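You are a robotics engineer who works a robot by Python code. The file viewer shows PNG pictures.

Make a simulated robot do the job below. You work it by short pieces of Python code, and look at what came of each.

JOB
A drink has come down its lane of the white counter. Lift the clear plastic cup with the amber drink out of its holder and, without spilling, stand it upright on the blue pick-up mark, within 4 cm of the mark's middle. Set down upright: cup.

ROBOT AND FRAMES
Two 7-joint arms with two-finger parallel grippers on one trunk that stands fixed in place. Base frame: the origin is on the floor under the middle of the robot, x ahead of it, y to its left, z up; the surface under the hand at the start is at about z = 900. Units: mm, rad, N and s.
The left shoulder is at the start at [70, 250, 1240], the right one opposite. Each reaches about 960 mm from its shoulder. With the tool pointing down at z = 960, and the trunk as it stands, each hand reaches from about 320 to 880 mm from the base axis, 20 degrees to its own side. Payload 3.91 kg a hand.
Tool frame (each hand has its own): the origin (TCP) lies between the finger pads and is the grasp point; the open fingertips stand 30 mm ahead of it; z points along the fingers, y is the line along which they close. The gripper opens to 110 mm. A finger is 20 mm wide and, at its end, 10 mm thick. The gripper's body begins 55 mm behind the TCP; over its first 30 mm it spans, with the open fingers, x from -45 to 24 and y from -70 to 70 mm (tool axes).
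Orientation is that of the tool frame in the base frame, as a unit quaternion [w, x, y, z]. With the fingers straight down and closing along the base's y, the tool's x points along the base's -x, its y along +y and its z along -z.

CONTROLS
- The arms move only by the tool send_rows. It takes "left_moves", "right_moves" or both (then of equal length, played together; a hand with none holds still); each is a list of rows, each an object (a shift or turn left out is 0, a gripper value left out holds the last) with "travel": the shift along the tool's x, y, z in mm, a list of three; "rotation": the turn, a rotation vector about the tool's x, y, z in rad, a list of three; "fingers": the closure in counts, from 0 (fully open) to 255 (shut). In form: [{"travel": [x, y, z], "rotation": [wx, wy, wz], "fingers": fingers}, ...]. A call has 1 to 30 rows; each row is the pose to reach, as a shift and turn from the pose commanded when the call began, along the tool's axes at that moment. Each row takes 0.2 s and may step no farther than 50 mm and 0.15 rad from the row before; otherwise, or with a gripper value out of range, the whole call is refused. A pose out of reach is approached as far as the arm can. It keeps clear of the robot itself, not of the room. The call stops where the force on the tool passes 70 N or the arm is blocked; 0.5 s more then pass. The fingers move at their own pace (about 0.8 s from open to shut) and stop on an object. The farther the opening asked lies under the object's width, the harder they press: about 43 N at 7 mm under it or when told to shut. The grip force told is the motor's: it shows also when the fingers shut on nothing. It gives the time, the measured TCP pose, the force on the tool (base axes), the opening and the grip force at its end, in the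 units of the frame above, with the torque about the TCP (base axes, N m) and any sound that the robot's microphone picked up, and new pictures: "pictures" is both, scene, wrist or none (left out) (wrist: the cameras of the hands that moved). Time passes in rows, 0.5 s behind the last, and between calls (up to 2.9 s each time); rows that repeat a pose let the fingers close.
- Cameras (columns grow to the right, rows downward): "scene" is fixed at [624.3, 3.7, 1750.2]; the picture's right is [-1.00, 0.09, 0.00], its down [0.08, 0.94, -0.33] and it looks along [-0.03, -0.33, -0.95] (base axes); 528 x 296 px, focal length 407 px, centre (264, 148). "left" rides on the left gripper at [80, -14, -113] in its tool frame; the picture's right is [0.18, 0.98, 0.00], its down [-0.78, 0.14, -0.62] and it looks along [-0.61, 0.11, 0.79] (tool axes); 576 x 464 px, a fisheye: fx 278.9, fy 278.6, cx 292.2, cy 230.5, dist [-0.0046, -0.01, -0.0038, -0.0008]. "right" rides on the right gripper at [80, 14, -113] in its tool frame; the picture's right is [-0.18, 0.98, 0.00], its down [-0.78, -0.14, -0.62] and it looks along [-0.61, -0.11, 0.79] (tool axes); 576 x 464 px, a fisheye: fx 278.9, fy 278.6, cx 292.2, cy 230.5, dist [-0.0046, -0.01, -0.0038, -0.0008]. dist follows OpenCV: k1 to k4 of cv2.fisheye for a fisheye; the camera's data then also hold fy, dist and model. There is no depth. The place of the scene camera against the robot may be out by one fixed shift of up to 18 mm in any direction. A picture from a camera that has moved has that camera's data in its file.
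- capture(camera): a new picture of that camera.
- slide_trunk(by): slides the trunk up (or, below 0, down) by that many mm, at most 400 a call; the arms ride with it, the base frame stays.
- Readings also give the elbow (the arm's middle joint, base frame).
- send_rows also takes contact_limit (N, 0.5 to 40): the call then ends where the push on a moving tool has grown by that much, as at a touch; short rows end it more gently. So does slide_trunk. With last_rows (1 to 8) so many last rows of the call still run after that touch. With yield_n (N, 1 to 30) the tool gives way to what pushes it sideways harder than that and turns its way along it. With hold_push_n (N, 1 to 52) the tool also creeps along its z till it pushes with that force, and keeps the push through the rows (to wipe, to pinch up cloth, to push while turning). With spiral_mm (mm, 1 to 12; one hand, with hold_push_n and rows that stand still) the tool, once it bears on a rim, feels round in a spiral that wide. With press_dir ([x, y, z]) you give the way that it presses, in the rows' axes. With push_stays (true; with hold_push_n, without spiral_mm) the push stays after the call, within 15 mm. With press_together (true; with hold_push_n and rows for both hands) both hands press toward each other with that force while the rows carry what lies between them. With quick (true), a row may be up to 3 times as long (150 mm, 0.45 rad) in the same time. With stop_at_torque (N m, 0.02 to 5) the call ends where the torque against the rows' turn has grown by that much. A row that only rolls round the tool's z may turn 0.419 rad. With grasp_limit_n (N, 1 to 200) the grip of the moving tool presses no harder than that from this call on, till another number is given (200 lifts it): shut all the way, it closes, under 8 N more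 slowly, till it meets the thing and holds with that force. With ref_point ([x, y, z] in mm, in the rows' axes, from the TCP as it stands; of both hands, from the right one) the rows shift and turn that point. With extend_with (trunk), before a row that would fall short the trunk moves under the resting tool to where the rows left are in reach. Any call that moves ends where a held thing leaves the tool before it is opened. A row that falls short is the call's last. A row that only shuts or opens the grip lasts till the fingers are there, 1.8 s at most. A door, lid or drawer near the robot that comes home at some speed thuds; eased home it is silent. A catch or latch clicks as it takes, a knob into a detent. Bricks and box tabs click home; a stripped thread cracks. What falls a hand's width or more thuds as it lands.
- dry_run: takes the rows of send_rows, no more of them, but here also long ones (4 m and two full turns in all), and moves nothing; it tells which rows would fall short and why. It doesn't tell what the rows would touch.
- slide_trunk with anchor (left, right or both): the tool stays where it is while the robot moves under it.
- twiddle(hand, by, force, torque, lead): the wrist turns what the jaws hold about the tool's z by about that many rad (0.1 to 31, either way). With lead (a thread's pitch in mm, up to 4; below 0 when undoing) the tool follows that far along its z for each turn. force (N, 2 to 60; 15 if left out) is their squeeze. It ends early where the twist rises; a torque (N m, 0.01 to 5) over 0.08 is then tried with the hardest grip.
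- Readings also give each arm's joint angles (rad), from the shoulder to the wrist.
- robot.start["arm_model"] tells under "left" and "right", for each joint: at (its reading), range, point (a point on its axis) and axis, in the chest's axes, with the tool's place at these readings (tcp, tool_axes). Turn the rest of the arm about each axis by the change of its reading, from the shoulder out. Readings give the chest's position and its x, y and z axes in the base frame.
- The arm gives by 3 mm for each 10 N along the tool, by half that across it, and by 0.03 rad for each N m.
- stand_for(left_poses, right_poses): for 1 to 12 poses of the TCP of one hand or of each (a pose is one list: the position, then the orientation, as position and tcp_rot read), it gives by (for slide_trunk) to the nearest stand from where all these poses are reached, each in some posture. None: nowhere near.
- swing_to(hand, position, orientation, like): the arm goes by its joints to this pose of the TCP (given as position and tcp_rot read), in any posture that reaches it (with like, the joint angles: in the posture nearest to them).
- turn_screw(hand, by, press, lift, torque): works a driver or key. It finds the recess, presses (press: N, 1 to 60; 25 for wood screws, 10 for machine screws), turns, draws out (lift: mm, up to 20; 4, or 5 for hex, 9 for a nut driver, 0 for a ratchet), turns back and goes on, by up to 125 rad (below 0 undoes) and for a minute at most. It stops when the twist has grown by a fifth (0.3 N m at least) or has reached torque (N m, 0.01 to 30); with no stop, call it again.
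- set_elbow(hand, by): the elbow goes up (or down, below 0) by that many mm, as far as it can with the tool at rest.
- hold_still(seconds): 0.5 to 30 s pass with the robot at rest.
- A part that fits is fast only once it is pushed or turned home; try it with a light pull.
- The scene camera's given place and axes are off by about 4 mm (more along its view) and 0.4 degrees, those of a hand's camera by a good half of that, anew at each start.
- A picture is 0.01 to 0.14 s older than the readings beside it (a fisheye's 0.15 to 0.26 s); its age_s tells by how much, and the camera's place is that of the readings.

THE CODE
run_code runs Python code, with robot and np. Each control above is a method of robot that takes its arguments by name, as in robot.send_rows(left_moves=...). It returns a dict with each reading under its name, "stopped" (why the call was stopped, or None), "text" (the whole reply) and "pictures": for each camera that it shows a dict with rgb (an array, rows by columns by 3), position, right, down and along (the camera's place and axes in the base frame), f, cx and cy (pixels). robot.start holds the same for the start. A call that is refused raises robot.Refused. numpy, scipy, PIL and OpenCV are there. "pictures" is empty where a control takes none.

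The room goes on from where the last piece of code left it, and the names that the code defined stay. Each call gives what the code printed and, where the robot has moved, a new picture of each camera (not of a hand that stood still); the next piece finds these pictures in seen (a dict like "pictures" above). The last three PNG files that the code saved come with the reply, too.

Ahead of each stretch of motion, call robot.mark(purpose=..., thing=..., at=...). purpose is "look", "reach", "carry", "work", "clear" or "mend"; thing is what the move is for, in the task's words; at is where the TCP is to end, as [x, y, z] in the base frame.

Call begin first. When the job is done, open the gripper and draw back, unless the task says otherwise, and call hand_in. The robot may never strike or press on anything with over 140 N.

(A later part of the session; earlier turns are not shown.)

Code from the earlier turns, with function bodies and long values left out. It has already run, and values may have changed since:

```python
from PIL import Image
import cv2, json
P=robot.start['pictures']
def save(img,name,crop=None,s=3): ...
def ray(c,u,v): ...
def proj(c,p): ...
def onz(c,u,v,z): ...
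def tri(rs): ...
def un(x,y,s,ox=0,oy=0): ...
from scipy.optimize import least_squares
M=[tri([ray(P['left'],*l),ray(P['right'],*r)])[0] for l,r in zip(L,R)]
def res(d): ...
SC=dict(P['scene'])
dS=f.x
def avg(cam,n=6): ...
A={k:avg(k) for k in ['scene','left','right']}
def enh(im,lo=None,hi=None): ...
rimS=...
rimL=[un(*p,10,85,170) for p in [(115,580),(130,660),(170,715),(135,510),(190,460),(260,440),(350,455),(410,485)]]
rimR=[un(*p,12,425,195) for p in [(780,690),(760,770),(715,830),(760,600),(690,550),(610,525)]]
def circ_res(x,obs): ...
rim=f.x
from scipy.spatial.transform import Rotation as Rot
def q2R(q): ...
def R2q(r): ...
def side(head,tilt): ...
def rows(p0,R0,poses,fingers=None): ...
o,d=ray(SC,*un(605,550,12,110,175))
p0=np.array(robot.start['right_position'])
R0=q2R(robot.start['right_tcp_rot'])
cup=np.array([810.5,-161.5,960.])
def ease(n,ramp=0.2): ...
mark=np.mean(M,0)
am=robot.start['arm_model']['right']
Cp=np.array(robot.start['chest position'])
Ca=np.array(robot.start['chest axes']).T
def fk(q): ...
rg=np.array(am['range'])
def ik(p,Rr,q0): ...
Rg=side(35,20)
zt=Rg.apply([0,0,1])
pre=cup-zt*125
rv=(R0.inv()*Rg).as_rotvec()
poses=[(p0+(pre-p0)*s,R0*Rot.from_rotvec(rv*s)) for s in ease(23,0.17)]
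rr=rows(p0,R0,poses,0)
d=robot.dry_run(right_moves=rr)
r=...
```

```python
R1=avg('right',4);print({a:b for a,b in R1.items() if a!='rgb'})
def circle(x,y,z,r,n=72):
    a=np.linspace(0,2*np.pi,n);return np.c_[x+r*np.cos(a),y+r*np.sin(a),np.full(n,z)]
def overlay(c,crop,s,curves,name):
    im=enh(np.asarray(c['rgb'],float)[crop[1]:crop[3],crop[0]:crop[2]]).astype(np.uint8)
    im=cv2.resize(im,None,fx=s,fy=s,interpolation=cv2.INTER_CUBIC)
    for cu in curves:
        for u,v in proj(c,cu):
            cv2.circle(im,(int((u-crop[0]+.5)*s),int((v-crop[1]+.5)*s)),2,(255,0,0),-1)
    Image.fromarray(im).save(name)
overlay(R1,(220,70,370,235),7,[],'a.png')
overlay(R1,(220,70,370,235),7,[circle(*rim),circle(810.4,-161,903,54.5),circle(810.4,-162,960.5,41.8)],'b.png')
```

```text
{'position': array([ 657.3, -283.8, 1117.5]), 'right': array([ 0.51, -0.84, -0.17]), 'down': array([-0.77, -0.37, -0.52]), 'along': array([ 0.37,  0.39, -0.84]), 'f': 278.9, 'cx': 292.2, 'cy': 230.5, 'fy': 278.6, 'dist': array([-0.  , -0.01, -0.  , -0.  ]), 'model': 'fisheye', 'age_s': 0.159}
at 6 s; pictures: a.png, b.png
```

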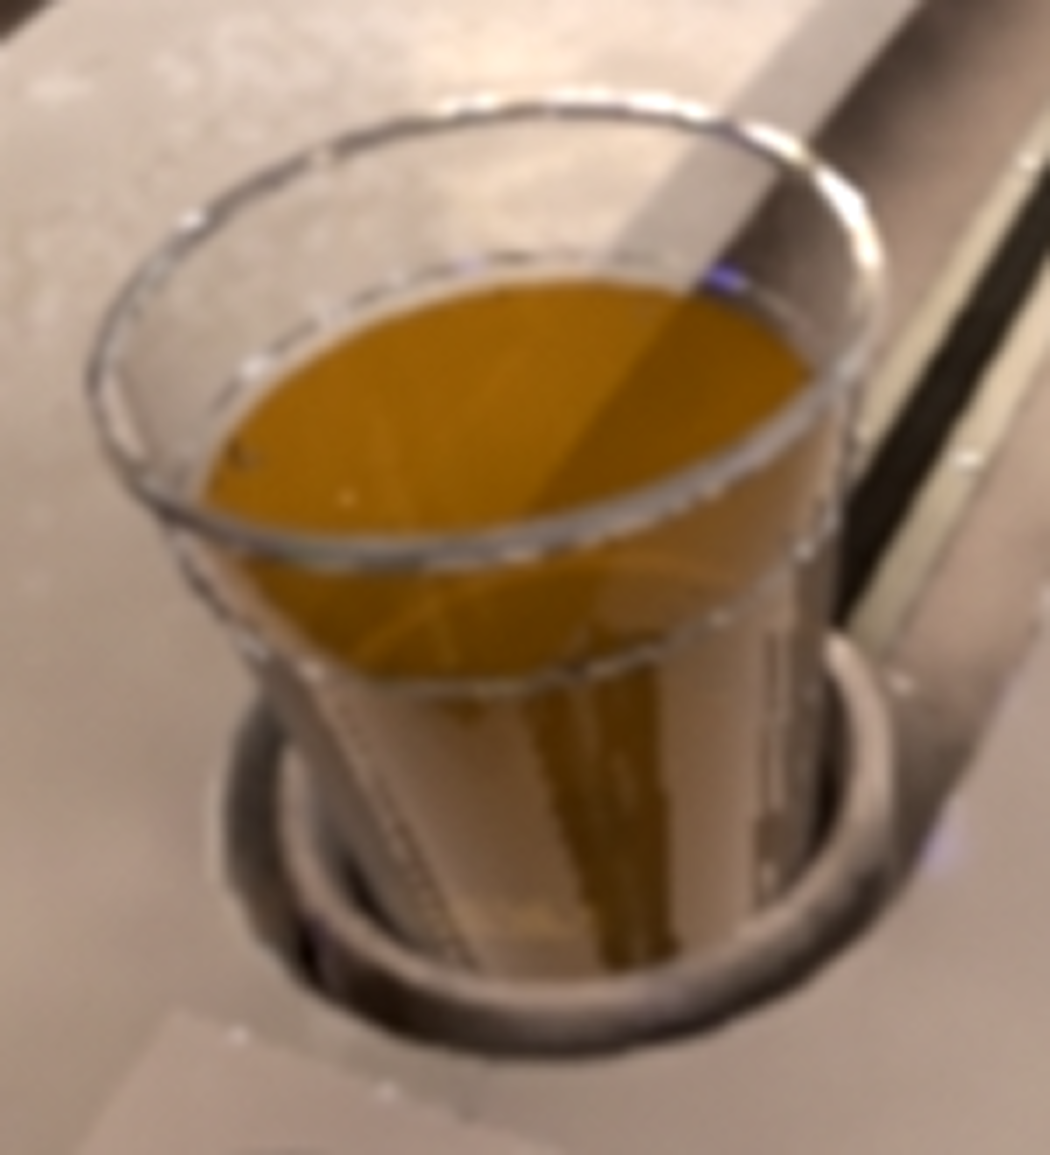

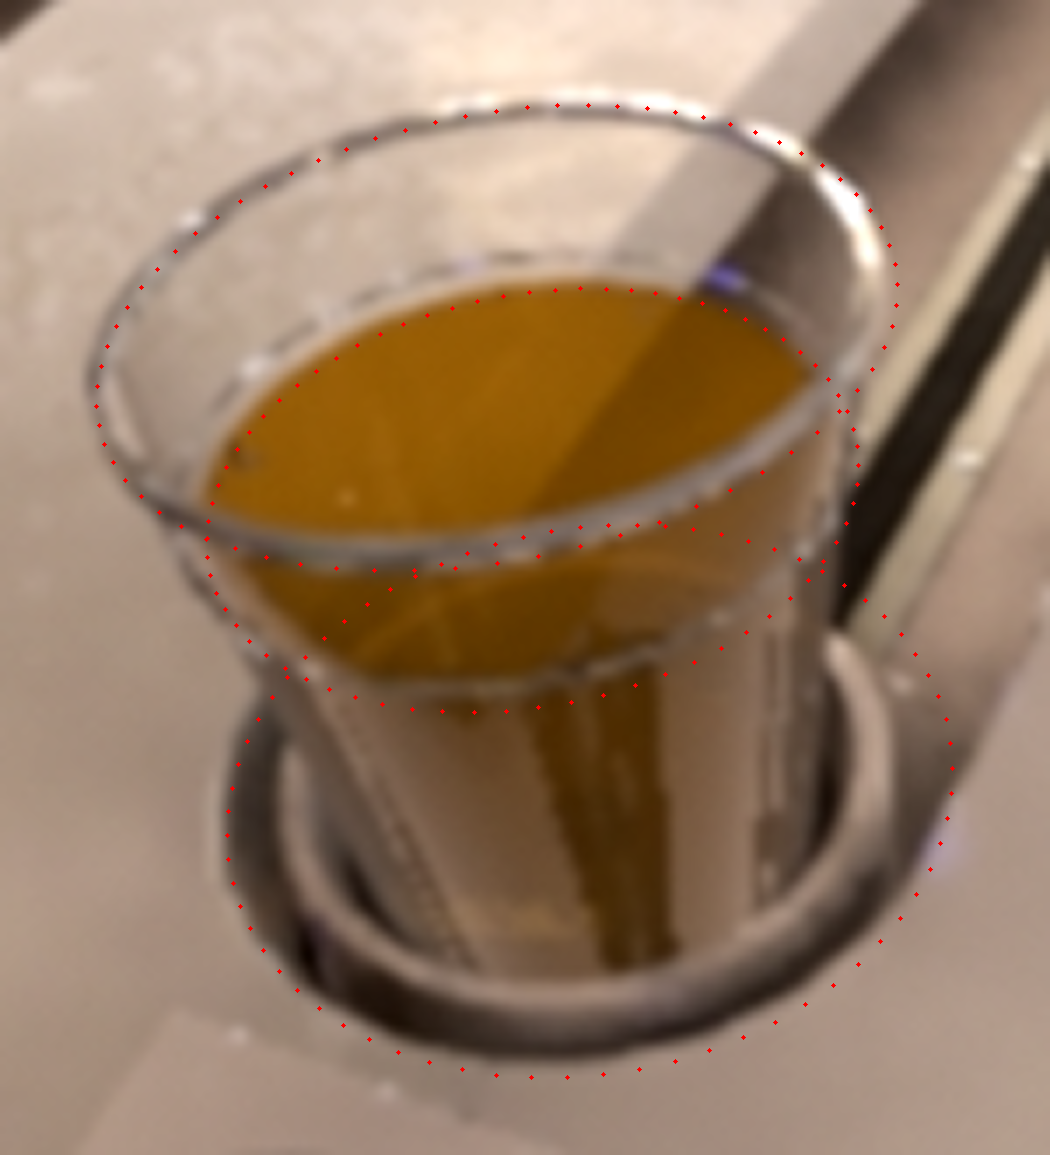

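```python
rimR1=[un(*p,7,220,70) for p in [(86,380),(120,290),(190,212),(320,148),(450,105),(580,92),(700,105),(800,145),(865,210),(886,290),(862,375),(790,445),(680,510),(540,556),(400,572),(270,560),(160,515),(105,455)]]
f=least_squares(circ_res,rim,args=([(SC,rimS),(R1,rimR1)],));print(f.x,f.fun)
f2=least_squares(circ_res,rim,args=([(SC,rimS),(R1,rimR1),(P['left'],rimL),(P['right'],rimR)],));print(f2.x)
pm=np.array(r['right_position']);Rm=q2R(r['right_tcp_rot'])
ft=[pm+Rm.apply([[x,y,z] for x in (-10,10) for z in (30,20,10,0)]) for y in (-55,55)]
overlay(R1,(150,140,450,280),5,ft,'a.png')
print('cup axis in tool frame',Rm.inv().apply(np.r_[f.x[:2],958]-pm))
# wall silhouette: radius at several heights
for p in [(165,530),(215,610),(262,680),(330,830),(858,420),(845,520),(832,620),(815,800)]:
    o,d=ray(R1,*un(*p,7,220,70));c=f.x[:2]
    t=np.dot(c-o[:2],d[:2])/np.dot(d[:2],d[:2]);q=o+t*d;print(q[2].round(1),np.linalg.norm(q[:2]-c).round(1))
```

```text
[ 810.2  -160.68  989.01   48.21] [-0.96 -0.43  0.74 -0.09 -0.68 -0.73 -1.1  -0.75 -0.64  0.06  0.94  0.16 -0.4  -1.46 -0.63 -0.09  1.42 -0.52  0.84  0.99  0.83  0.14 -0.69 -0.62  0.52  0.52  1.    1.3
  1.04  0.51 -0.29 -0.94]
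[ 810.47 -161.08  988.71   47.95]
cup axis in tool frame [ -4.06  -0.82 126.72]
972.0 43.8
956.6 41.7
941.8 39.3
909.2 37.8
966.2 43.3
949.3 41.0
930.8 38.4
892.3 34.4
at 6 s; pictures: a.png
```

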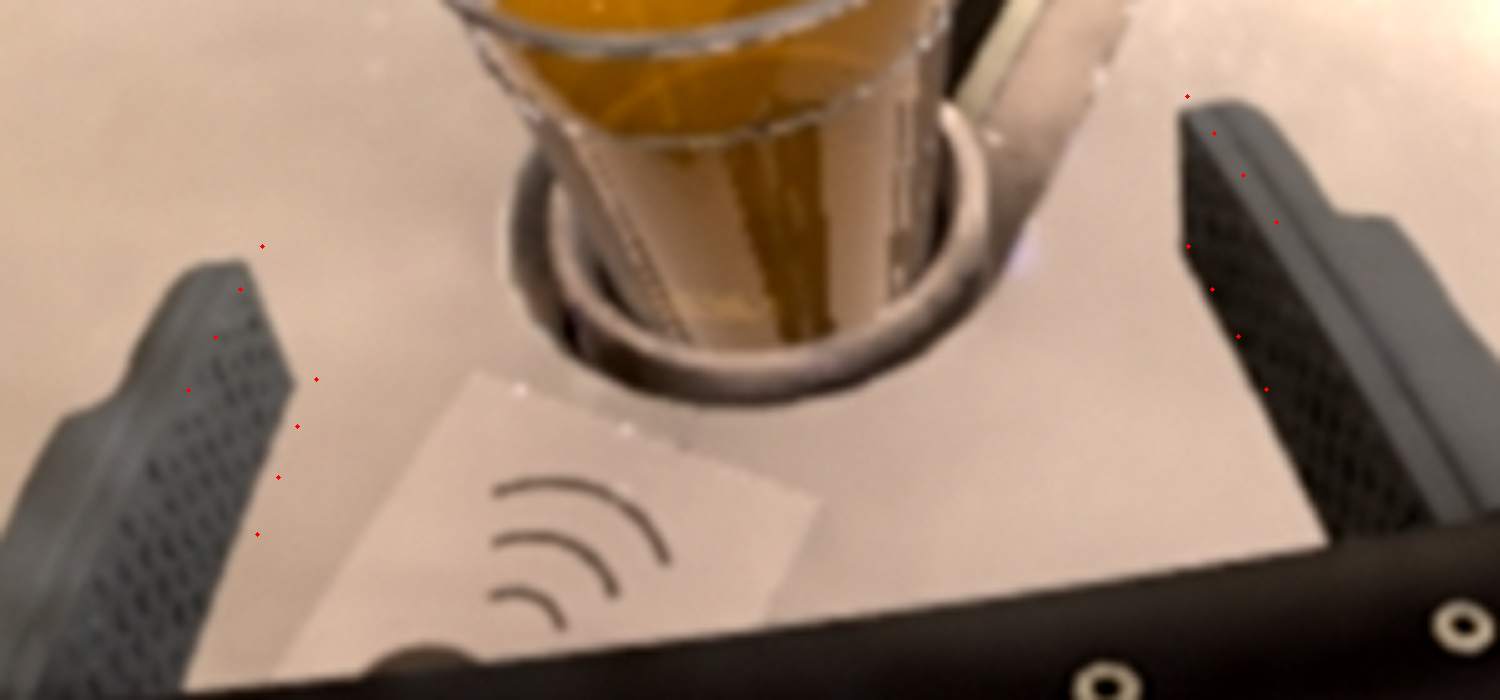

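```python
tv=np.array([-4.,0.3,115.])
rr=[{'travel':[float(a) for a in tv*s],'rotation':[0,0,0],'fingers':0} for s in ease(8,0.35)]
rr.append({'travel':[float(a) for a in tv],'rotation':[0,0,0],'fingers':255})
g=pm+Rm.apply(tv)
robot.mark(purpose='reach',thing='clear plastic cup with the amber drink',at=[float(a) for a in g])
r=robot.send_rows(right_moves=rr,grasp_limit_n=8,pictures='none');print(r['text'],g)
```

```text
time: 9.9
left_position: [602.0, 78.9, 1174.1]
left_tcp_rot: [0.0, 0.0, 1.0, 0.002]
left_ft_force: [0.0, 0.3, -1.0]
left_moment: [-0.04, 0.01, -0.03]
left_finger_gap: 109.8
left_gripper_force: 0.2
left_joint angles: [1.531, 0.405, -1.182, 1.593, -1.604, 1.944, -1.967]
left_elbow: [444.1, 389.0, 1233.3]
right_position: [800.9, -168.0, 962.1]
right_tcp_rot: [-0.172, 0.781, 0.247, 0.548]
right_ft_force: [0.9, -0.2, -0.3]
right_moment: [-0.02, 0.05, 0.01]
right_finger_gap: 86.2
right_gripper_force: 8.4
right_joint angles: [0.894, 0.623, -1.019, 1.395, -2.131, 0.353, 0.012]
right_elbow: [337.0, -468.1, 1038.6]
right joints allow a turn about the tool's z of: [4.014, -4.014]
trunk travel left (down, up): [-675.0, 265.0]
chest position: [6.4, -2.3, 1239.1]
chest axes: [[1.0, 0.0, -0.0047], [0.0, 1.0, 0.0005], [0.0047, -0.0005, 1.0]] [ 801.86 -167.9   962.1 ]
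at 10 s; pictures: scene, right
```

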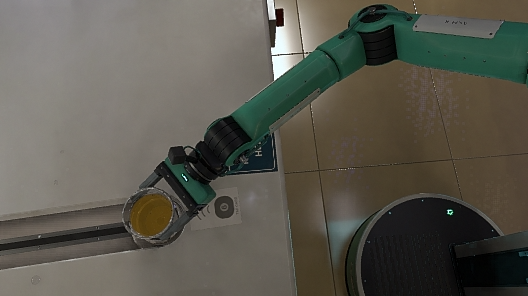

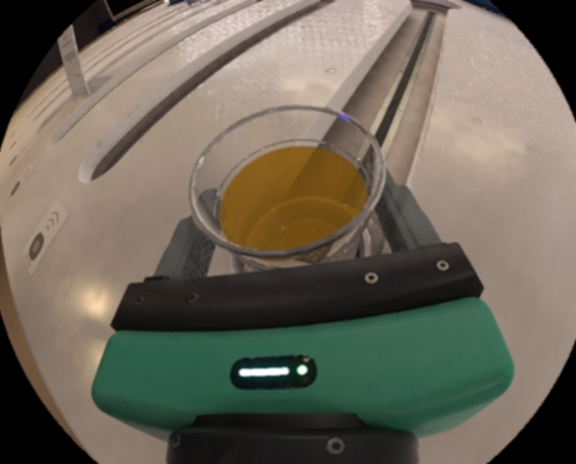

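```python
Rg1=avg('right',2)
pm=np.array(r['right_position']);Rm=q2R(r['right_tcp_rot']);pg=pm.copy()
def smooth(n):
    t=np.arange(1,n+1)/n;return 0.5-0.5*np.cos(np.pi*t)
up=pm+[0,0,85]
robot.mark(purpose='carry',thing='clear plastic cup with the amber drink',at=[float(a) for a in up])
r=robot.send_rows(right_moves=rows(pm,Rm,[(pm+(up-pm)*s,Rm) for s in smooth(10)]),pictures='none');print(r['text'])
L2=avg('left',4);R2=avg('right',3);S2=avg('scene',3);S2['position']=np.array(S2['position'])+dS
save(enh(L2['rgb'][130:300,30:220]),'l.png',None,6)
```

```text
time: 12.5
left_position: [601.9, 78.9, 1174.1]
left_tcp_rot: [0.0, 0.0, 1.0, 0.002]
left_ft_force: [-0.5, -0.6, -0.2]
left_moment: [0.0, 0.01, -0.01]
left_finger_gap: 109.8
left_gripper_force: 0.0
left_joint angles: [1.529, 0.405, -1.183, 1.593, -1.606, 1.943, -1.967]
left_elbow: [444.6, 392.3, 1234.0]
right_position: [801.5, -168.1, 1045.7]
right_tcp_rot: [-0.174, 0.781, 0.245, 0.547]
right_ft_force: [0.7, 0.8, -0.7]
right_moment: [0.0, 0.03, 0.01]
right_finger_gap: 71.1
right_gripper_force: 0.0
right_joint angles: [0.979, 0.653, -0.969, 1.491, -2.142, 0.503, 0.096]
right_elbow: [348.2, -479.1, 1068.0]
right joints allow a turn about the tool's z of: [3.84, -4.363]
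trunk travel left (down, up): [-676.0, 264.0]
chest position: [4.9, -0.8, 1240.4]
chest axes: [[1.0, 0.0, -0.0045], [0.0, 1.0, 0.0006], [0.0045, -0.0006, 1.0]]
stopped in row 10 (right hand): the held thing left the tool; the commanded pose is now the measured one
at 13 s; pictures: scene, right, l.png
```

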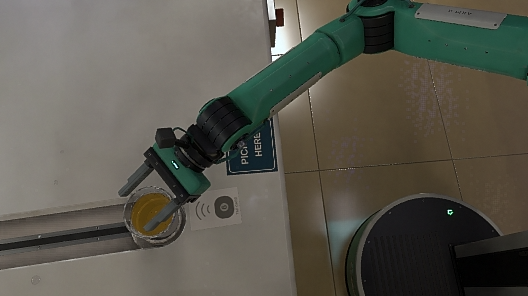

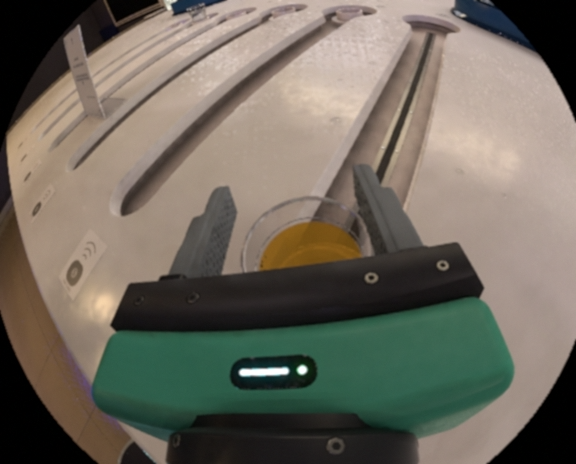

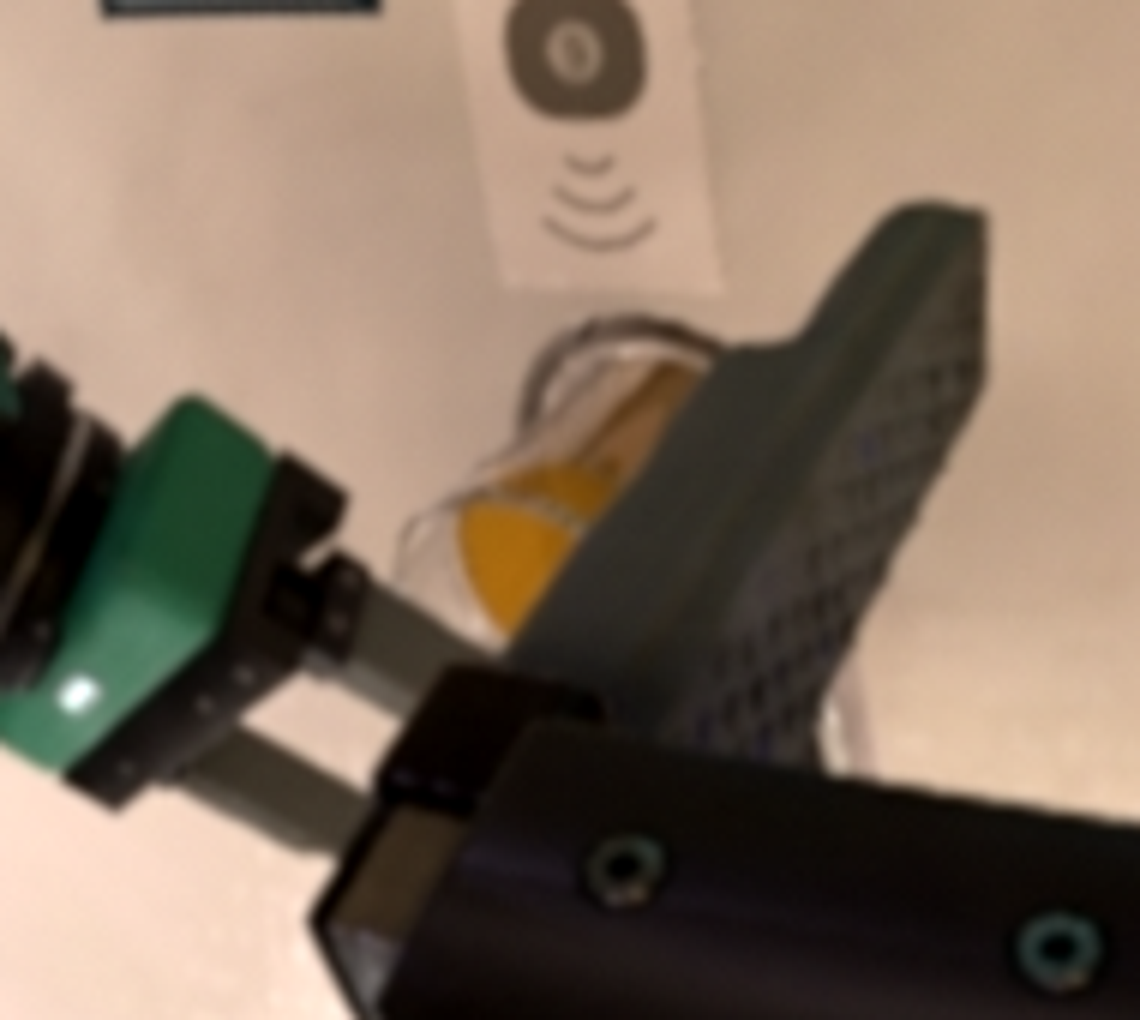

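```python
R2=avg('right',4);S2=avg('scene',4);S2['position']=np.array(S2['position'])+dS
cv=[circle(810.2,-160.7,989,48.2),circle(810.4,-161.5,961,41.3)]
overlay(R2,(215,160,405,290),6,cv,'a.png')
overlay(S2,(100,165,210,270),10,cv,'b.png')
overlay(Rg1,(160,85,440,295),4,cv,'c.png')
print(r.keys())
```

```text
dict_keys(['stopped', 'text', 'time', 'left_position', 'left_tcp_rot', 'left_ft_force', 'left_moment', 'left_finger_gap', 'left_gripper_force', 'left_joint angles', 'left_elbow', 'right_position', 'right_tcp_rot', 'right_ft_force', 'right_moment', 'right_finger_gap', 'right_gripper_force', 'right_joint angles', 'right_elbow', "right joints allow a turn about the tool's z of", 'trunk travel left (down, up)', 'chest position', 'chest axes', 'stopped in row 10 (right hand)', 'pictures'])
at 15 s; pictures: a.png, b.png, c.png
```

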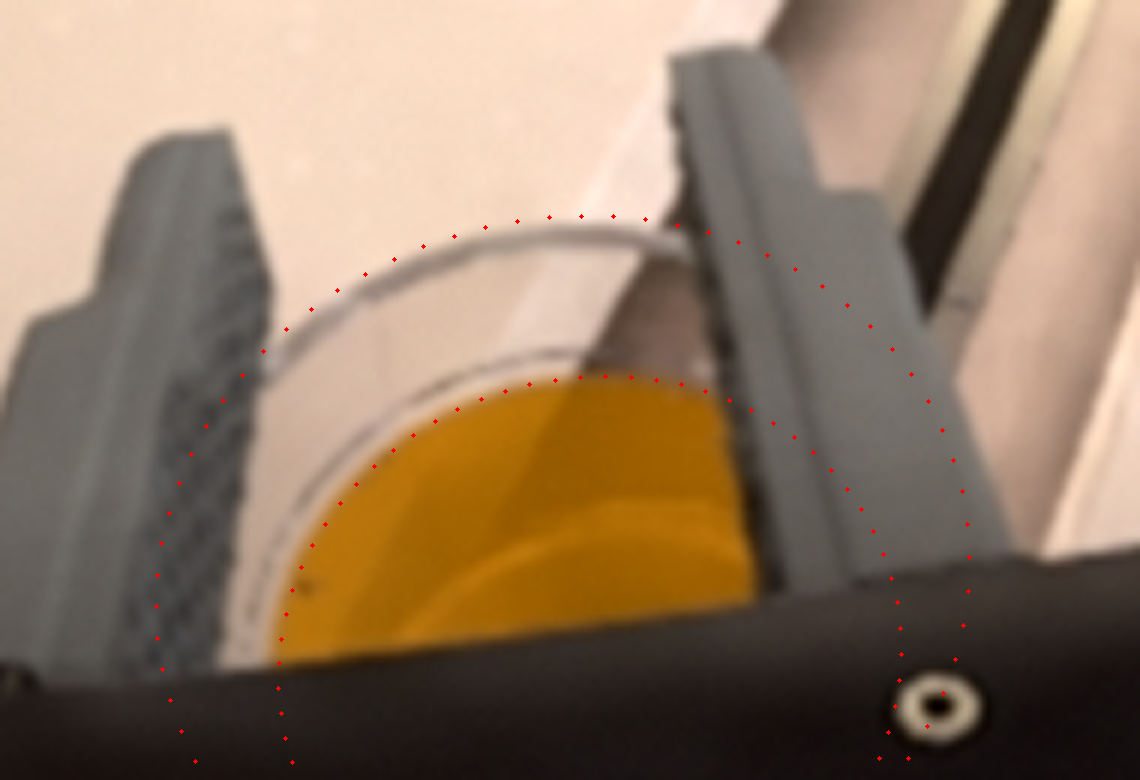

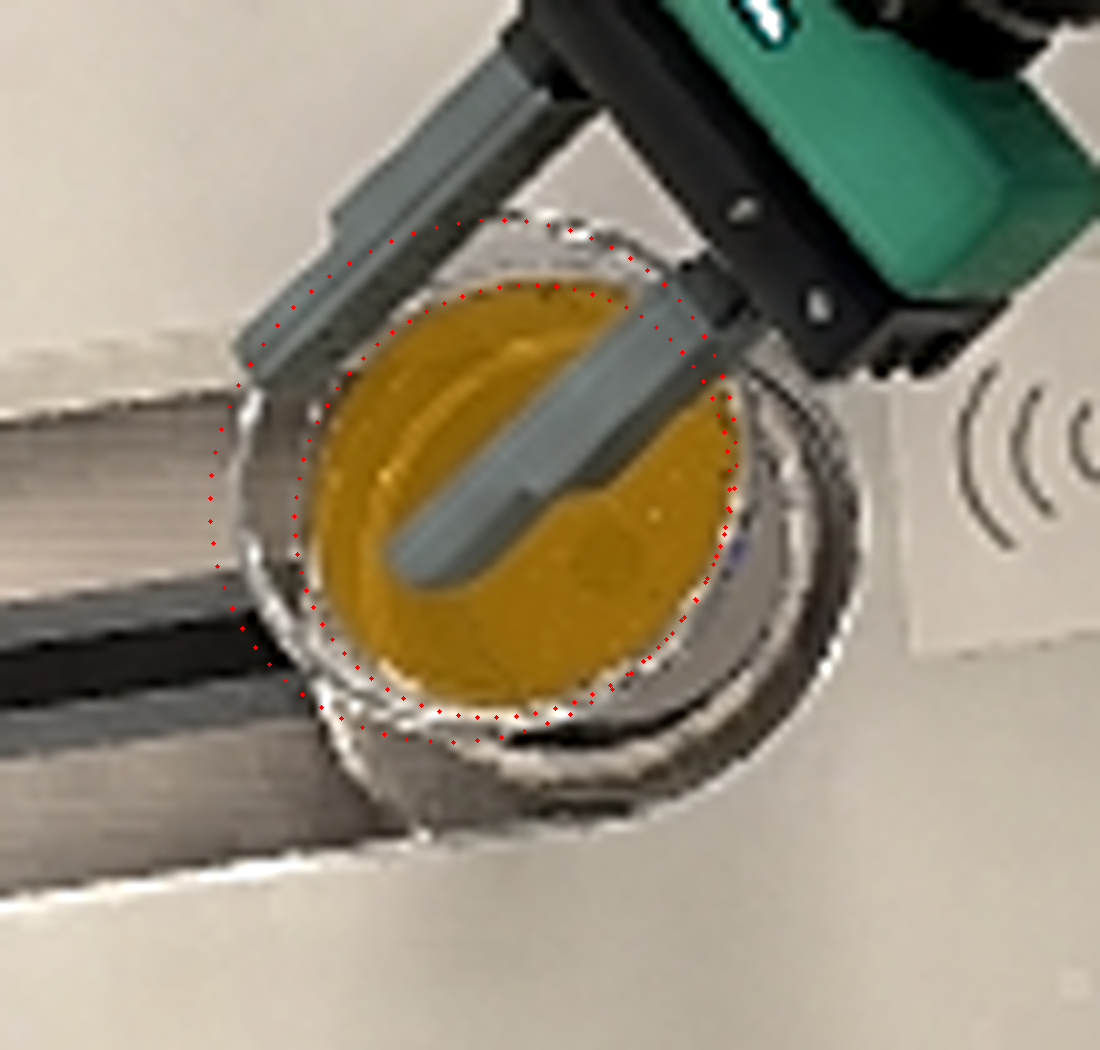

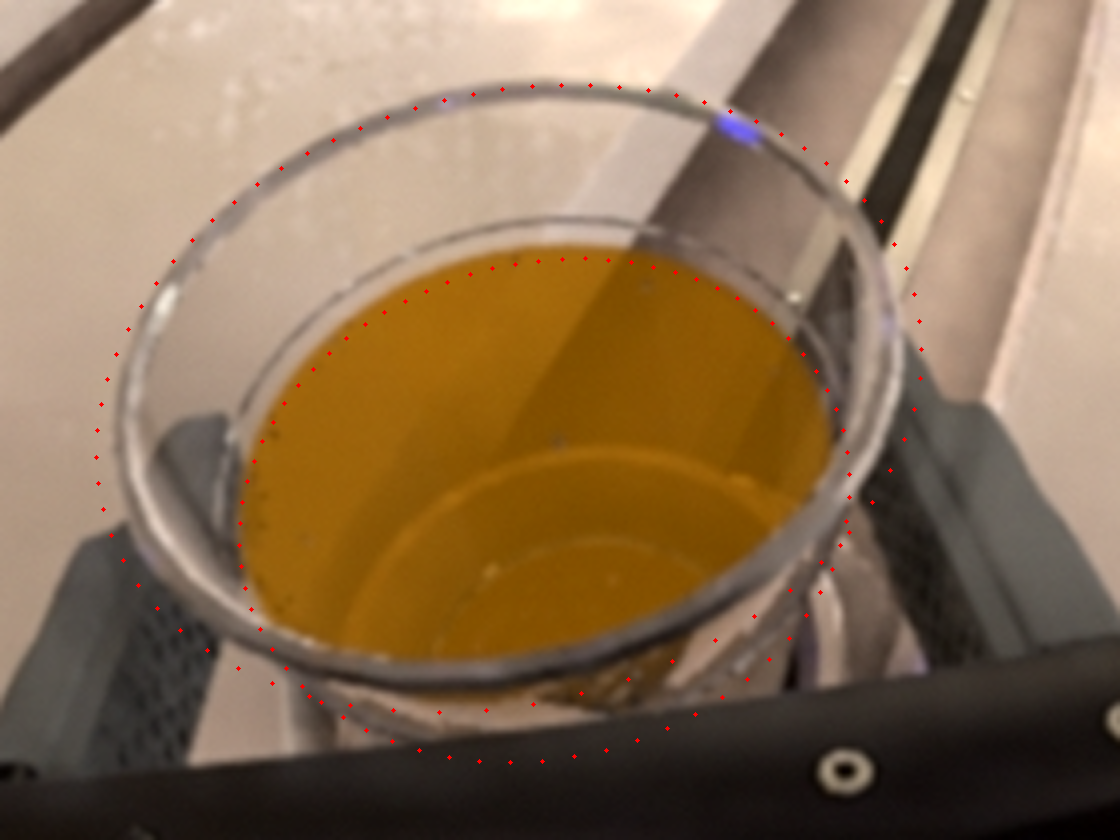

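```python
rimG=[un(*p,4,160,85) for p in [(115,420),(135,320),(190,235),(290,155),(420,98),(550,80),(680,95),(780,145),(865,225),(905,340),(885,450),(825,550),(730,620),(600,675),(480,692),(350,678),(230,635),(145,550)]]
f=least_squares(circ_res,rim,args=([(SC,rimS),(R1,rimR1),(Rg1,rimG)],));print('before',f.x,f.fun)
f=least_squares(circ_res,rim,args=([(R1,rimR1),(Rg1,rimG)],));print('before, hand only',f.x,f.fun)
overlay(S2,(110,175,200,260),12,[],'a.png')
overlay(A['scene'],(110,175,200,260),12,[],'b.png')
L2=avg('left',5)
overlay(L2,(85,170,195,280),10,[],'c.png')
```

```text
before [ 810.74 -160.23  988.91   47.97] [-1.22 -0.44  1.02  0.45  0.09  0.18 -0.17  0.05 -0.07  0.39  0.93 -0.17 -0.84 -1.86 -0.38 -0.04  1.3  -0.75  0.59  0.8   0.74  0.22 -0.42 -0.15  1.15  1.25  1.8   2.12
  1.83  1.23  0.3  -0.5  -2.13 -0.36  1.05  1.55  1.98  1.04  0.1  -1.91 -1.86 -1.27 -0.71  0.22 -0.12 -0.35 -0.94 -1.79 -1.79 -2.11]
before, hand only [ 814.54 -157.05  985.25   49.74] [-0.86 -0.26  1.34 -0.6   0.85  1.04  0.88  0.17 -0.72 -0.68  0.45  0.41  0.86  1.14  0.84  0.28 -0.55 -1.2  -1.65 -0.22  0.89  1.06  1.26  0.22 -0.65 -2.48 -2.03 -0.96
 -0.02  1.2   1.02  0.92  0.36 -0.53 -0.63 -1.19]
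at 17 s; pictures: a.png, b.png, c.png
```

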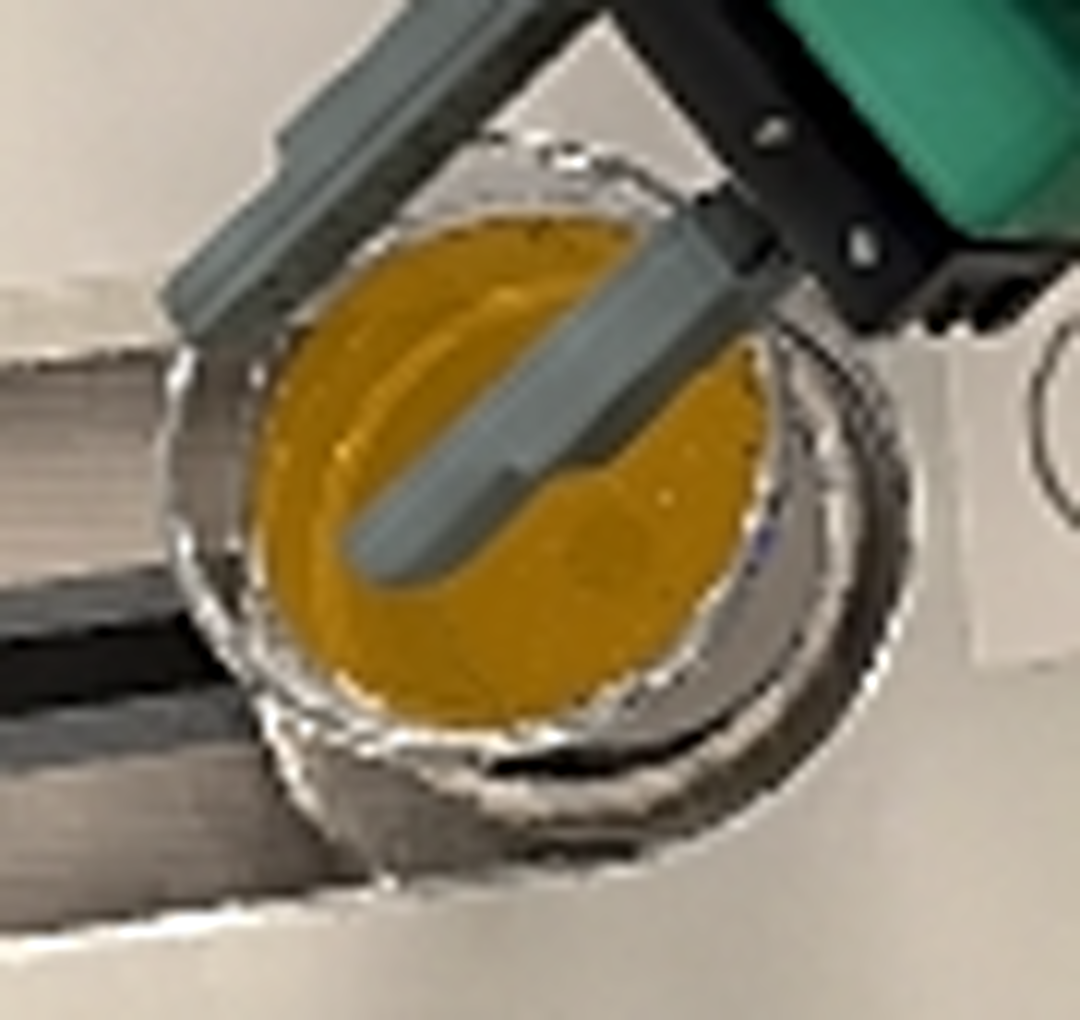

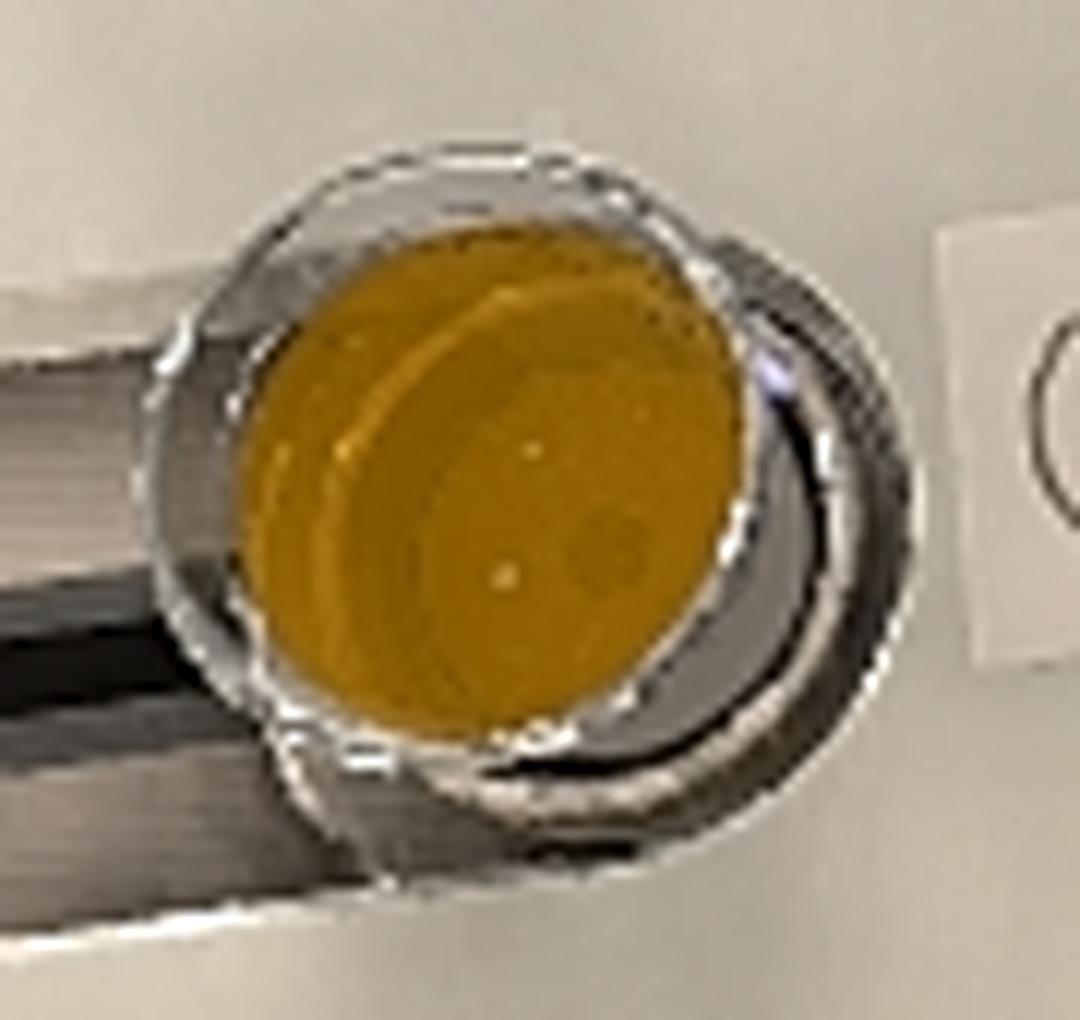

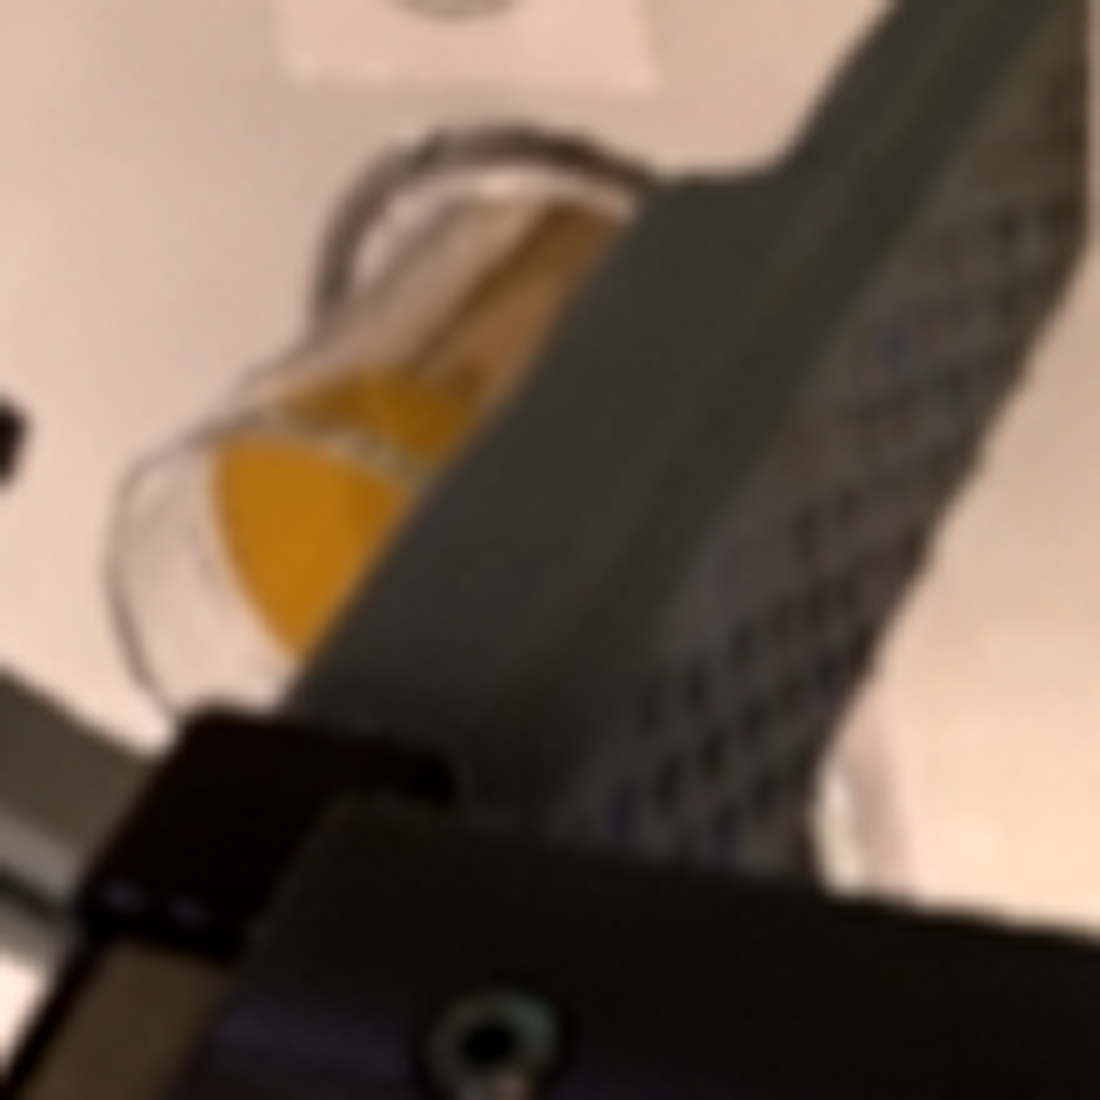

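```python
pm=np.array(r['right_position']);Rm=q2R(r['right_tcp_rot'])
g=np.array([798.0,-169.9,956.])
ss=np.r_[0.0,smooth(10)]
rr=rows(pm,Rm,[(pm+(g-pm)*s,Rm) for s in ss],0)
rr+=rows(pm,Rm,[(g,Rm)],255)
robot.mark(purpose='mend',thing='clear plastic cup with the amber drink',at=[float(a) for a in g])
r=robot.send_rows(right_moves=rr,grasp_limit_n=18,pictures='none');print(r['text'],g)
Rg2=avg('right',2)
```

```text
time: 22.1
left_position: [602.0, 78.9, 1174.1]
left_tcp_rot: [0.0, 0.0, 1.0, 0.002]
left_ft_force: [-0.1, 0.9, 0.7]
left_moment: [0.01, -0.02, 0.01]
left_finger_gap: 109.8
left_gripper_force: 0.1
left_joint angles: [1.527, 0.405, -1.183, 1.595, -1.607, 1.943, -1.967]
left_elbow: [444.7, 392.1, 1235.3]
right_position: [797.3, -168.8, 956.6]
right_tcp_rot: [-0.172, 0.781, 0.243, 0.548]
right_ft_force: [2.4, -0.5, 2.0]
right_moment: [0.02, -0.05, 0.04]
right_finger_gap: 83.0
right_gripper_force: 12.9
right_joint angles: [0.869, 0.618, -0.997, 1.395, -2.142, 0.349, 0.005]
right_elbow: [332.5, -468.7, 1034.0]
right joints allow a turn about the tool's z of: [4.014, -4.014]
trunk travel left (down, up): [-676.0, 264.0]
chest position: [6.1, -0.6, 1241.7]
chest axes: [[1.0, 0.0, -0.0045], [0.0, 1.0, 0.0006], [0.0045, -0.0006, 1.0]] [ 798.  -169.9  956. ]
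at 22 s; pictures: scene, right
```

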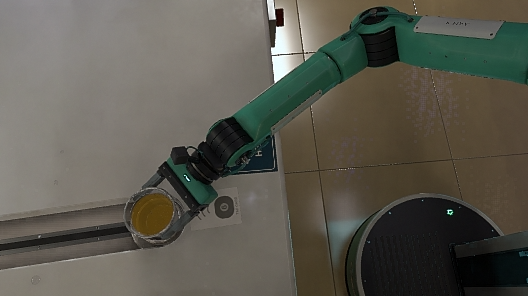

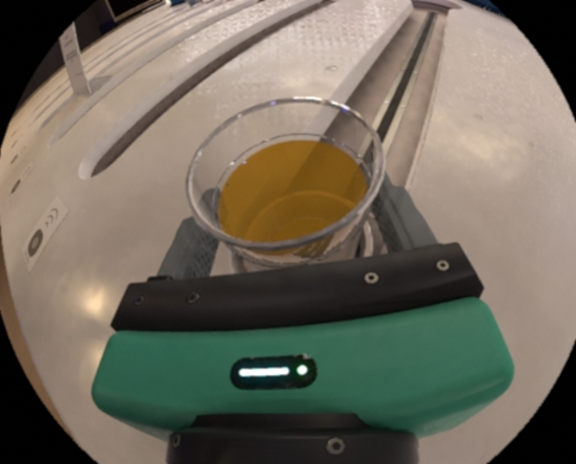

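```python
pm=np.array(r['right_position']);Rm=q2R(r['right_tcp_rot']);pg=pm.copy()
up=pm+[0,0,15]
robot.mark(purpose='carry',thing='clear plastic cup with the amber drink',at=[float(a) for a in up])
r=robot.send_rows(right_moves=rows(pm,Rm,[(pm+(up-pm)*s,Rm) for s in np.r_[smooth(4),1,1]]),pictures='none');print(r['text'])
Rg3=avg('right',2)
overlay(Rg2,(160,75,440,285),4,[],'a.png');overlay(Rg3,(160,75,440,285),4,[],'b.png')
```

```text
time: 23.4
left_position: [602.1, 78.8, 1174.1]
left_tcp_rot: [0.0, 0.0, 1.0, 0.002]
left_ft_force: [0.6, 0.2, 1.3]
left_mean force: [0.22, -0.5, -0.3]
left_moment: [0.0, 0.0, 0.0]
left_finger_gap: 109.8
left_gripper_force: 0.0
left_joint angles: [1.529, 0.405, -1.183, 1.595, -1.606, 1.943, -1.967]
left_elbow: [444.7, 392.1, 1235.3]
right_position: [796.6, -169.6, 972.2]
right_tcp_rot: [-0.174, 0.781, 0.246, 0.547]
right_ft_force: [0.9, 1.2, -2.9]
right_mean force: [0.5, -0.01, -3.46]
right_moment: [0.0, 0.05, -0.01]
right_finger_gap: 82.3
right_gripper_force: 15.5
right_joint angles: [0.888, 0.632, -0.997, 1.415, -2.121, 0.375, 0.005]
right_elbow: [333.2, -471.9, 1039.5]
right joints allow a turn about the tool's z of: [4.014, -4.189]
trunk travel left (down, up): [-676.0, 264.0]
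chest position: [4.9, -0.6, 1241.3]
chest axes: [[1.0, 0.0, -0.0049], [0.0, 1.0, 0.0006], [0.0049, -0.0006, 1.0]]
at 23 s; pictures: scene, right, a.png, b.png
```

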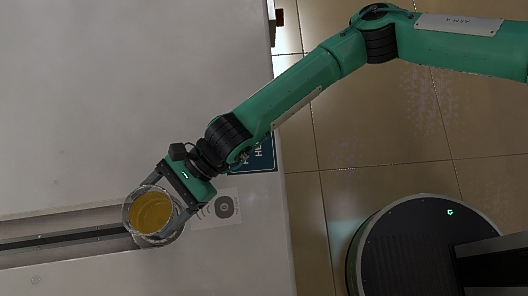

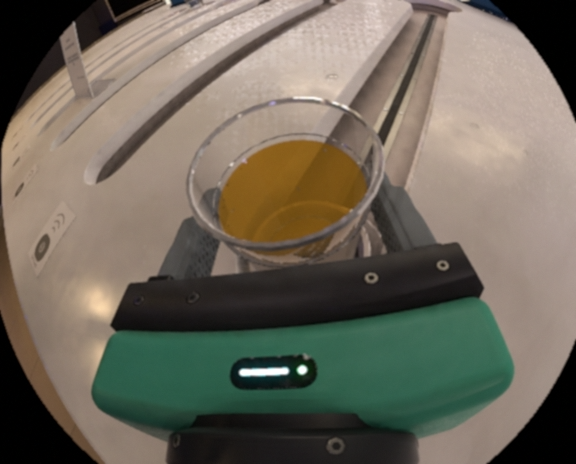

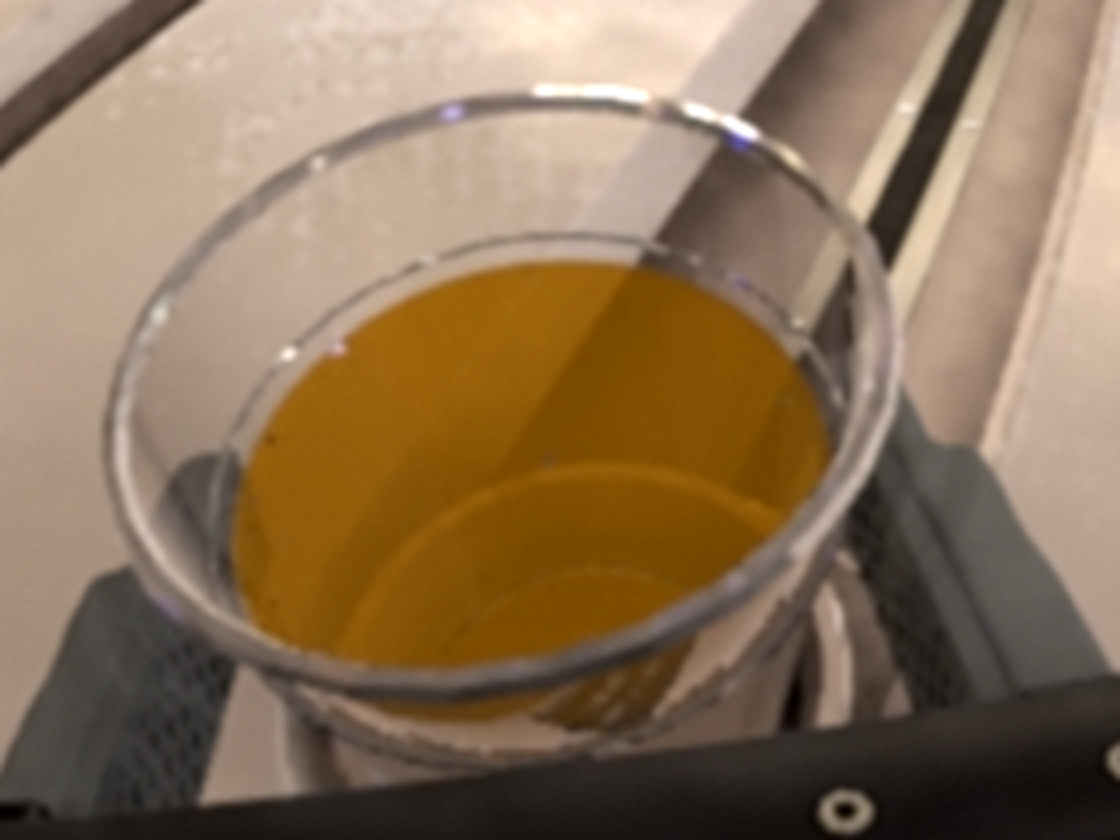

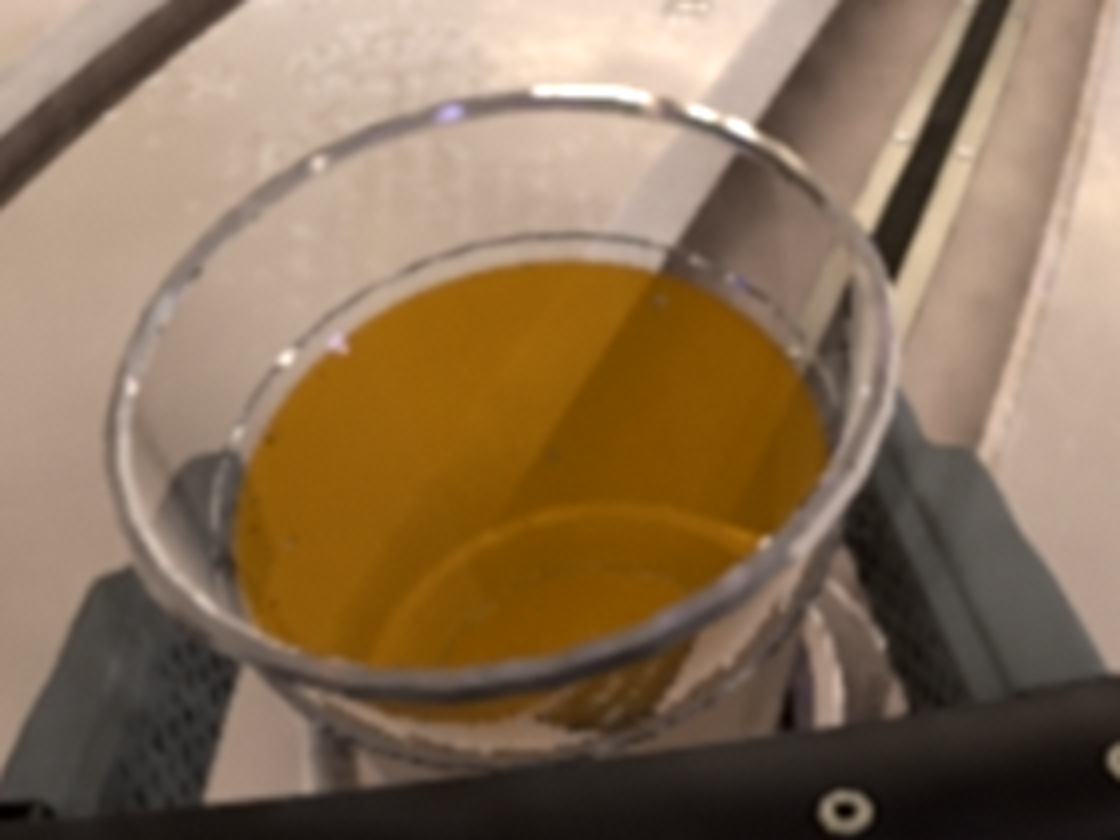

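```python
rimG2=[un(*p,4,160,75) for p in [(103,440),(125,350),(190,250),(300,158),(440,100),(570,83),(690,100),(790,150),(870,235),(902,350),(882,460),(820,560),(720,632),(590,685),(460,703),(330,688),(215,640),(135,560)]]
ctr=np.array([807.2,-163.0])
for z in (985,989,993):
    f=least_squares(lambda x:circ_res([x[0],x[1],z,x[2]],[(Rg2,rimG2)]),[807,-163,48]);print(z,f.x)
bot=[un(*p,4,160,75) for p in [(440,655),(470,610),(530,578),(600,567),(660,578),(700,598)]]
for z in (890,880,870,860,850,840):
    f=least_squares(lambda x:circ_res([x[0],x[1],z,x[2]],[(Rg2,bot)]),[807,-163,28])
    d=[np.linalg.norm(onz(Rg2,u,v,z)[:2]-ctr) for u,v in bot]
    print(z,f.x,np.array(d))
```

```text
985 [ 812.86 -158.38   49.48]
989 [ 809.48 -161.57   47.16]
993 [ 806.1  -164.75   44.84]
890 [ 810.76 -158.13   31.1 ] [35.37 37.56 37.06 36.1  34.85 33.89]
880 [ 814.64 -154.36   32.83] [41.07 44.21 44.18 43.03 41.05 39.21]
870 [ 818.52 -150.58   34.55] [47.02 50.95 51.29 49.99 47.4  44.82]
860 [ 822.41 -146.8    36.27] [53.13 57.76 58.42 56.97 53.85 50.64]
850 [ 826.29 -143.02   38.  ] [59.34 64.61 65.54 63.96 60.37 56.59]
840 [ 830.17 -139.24   39.72] [65.64 71.48 72.67 70.97 66.93 62.64]
at 23 s; pictures: none, as the robot has not moved
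```

```python
pm=np.array(r['right_position']);Rm=q2R(r['right_tcp_rot'])
tgt=np.array([mark[0]-11,mark[1]-6.5,1012.])
def sm(t): t=np.clip(t,0,1);return 0.5-0.5*np.cos(np.pi*t)
N=24;poses=[]
for i in range(1,N+1):
    z=pm[2]+(1036-pm[2])*sm(i/9)+(tgt[2]-1036)*sm((i-13)/11)
    xy=pm[:2]+(tgt[:2]-pm[:2])*sm((i-6)/18)
    poses.append((np.r_[xy,z],Rm))
rr=rows(pm,Rm,poses)
d=robot.dry_run(right_moves=rr);print(d['text'])
if 'every row is in reach' in d['text']:
    robot.mark(purpose='carry',thing='clear plastic cup with the amber drink',at=[float(a) for a in tgt])
    r=robot.send_rows(right_moves=rr,pictures='none');print(r['text'],tgt)
    L3=avg('left',4);R3=avg('right',2);S3=avg('scene',3);S3['position']=np.array(S3['position'])+dS
    overlay(L3,(0,50,150,190),7,[],'a.png');overlay(R3,(160,75,440,285),4,[],'b.png')
```

```text
every row is in reach
time: 28.6
left_position: [601.4, 79.6, 1173.9]
left_tcp_rot: [0.0, 0.0, 1.0, 0.002]
left_ft_force: [0.2, 0.3, 0.4]
left_moment: [0.0, 0.01, 0.01]
left_finger_gap: 109.8
left_gripper_force: 0.1
left_joint angles: [1.527, 0.405, -1.183, 1.592, -1.607, 1.941, -1.97]
left_elbow: [444.7, 392.1, 1235.3]
right_position: [600.4, -313.9, 1013.1]
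right_tcp_rot: [-0.177, 0.781, 0.248, 0.545]
right_ft_force: [-0.5, 0.6, -3.9]
right_moment: [-0.05, 0.06, -0.01]
right_finger_gap: 82.3
right_gripper_force: 15.4
right_joint angles: [0.539, 1.264, -0.833, 2.014, -2.122, 0.227, 0.208]
right_elbow: [148.3, -625.3, 1134.8]
right joints allow a turn about the tool's z of: [3.84, -4.014]
trunk travel left (down, up): [-676.0, 264.0]
chest position: [5.1, -1.7, 1241.6]
chest axes: [[1.0, 0.0, -0.0039], [0.0, 1.0, 0.0014], [0.0039, -0.0014, 1.0]] [ 600.5  -312.76 1012.  ]
at 29 s; pictures: scene, right, a.png, b.png
```

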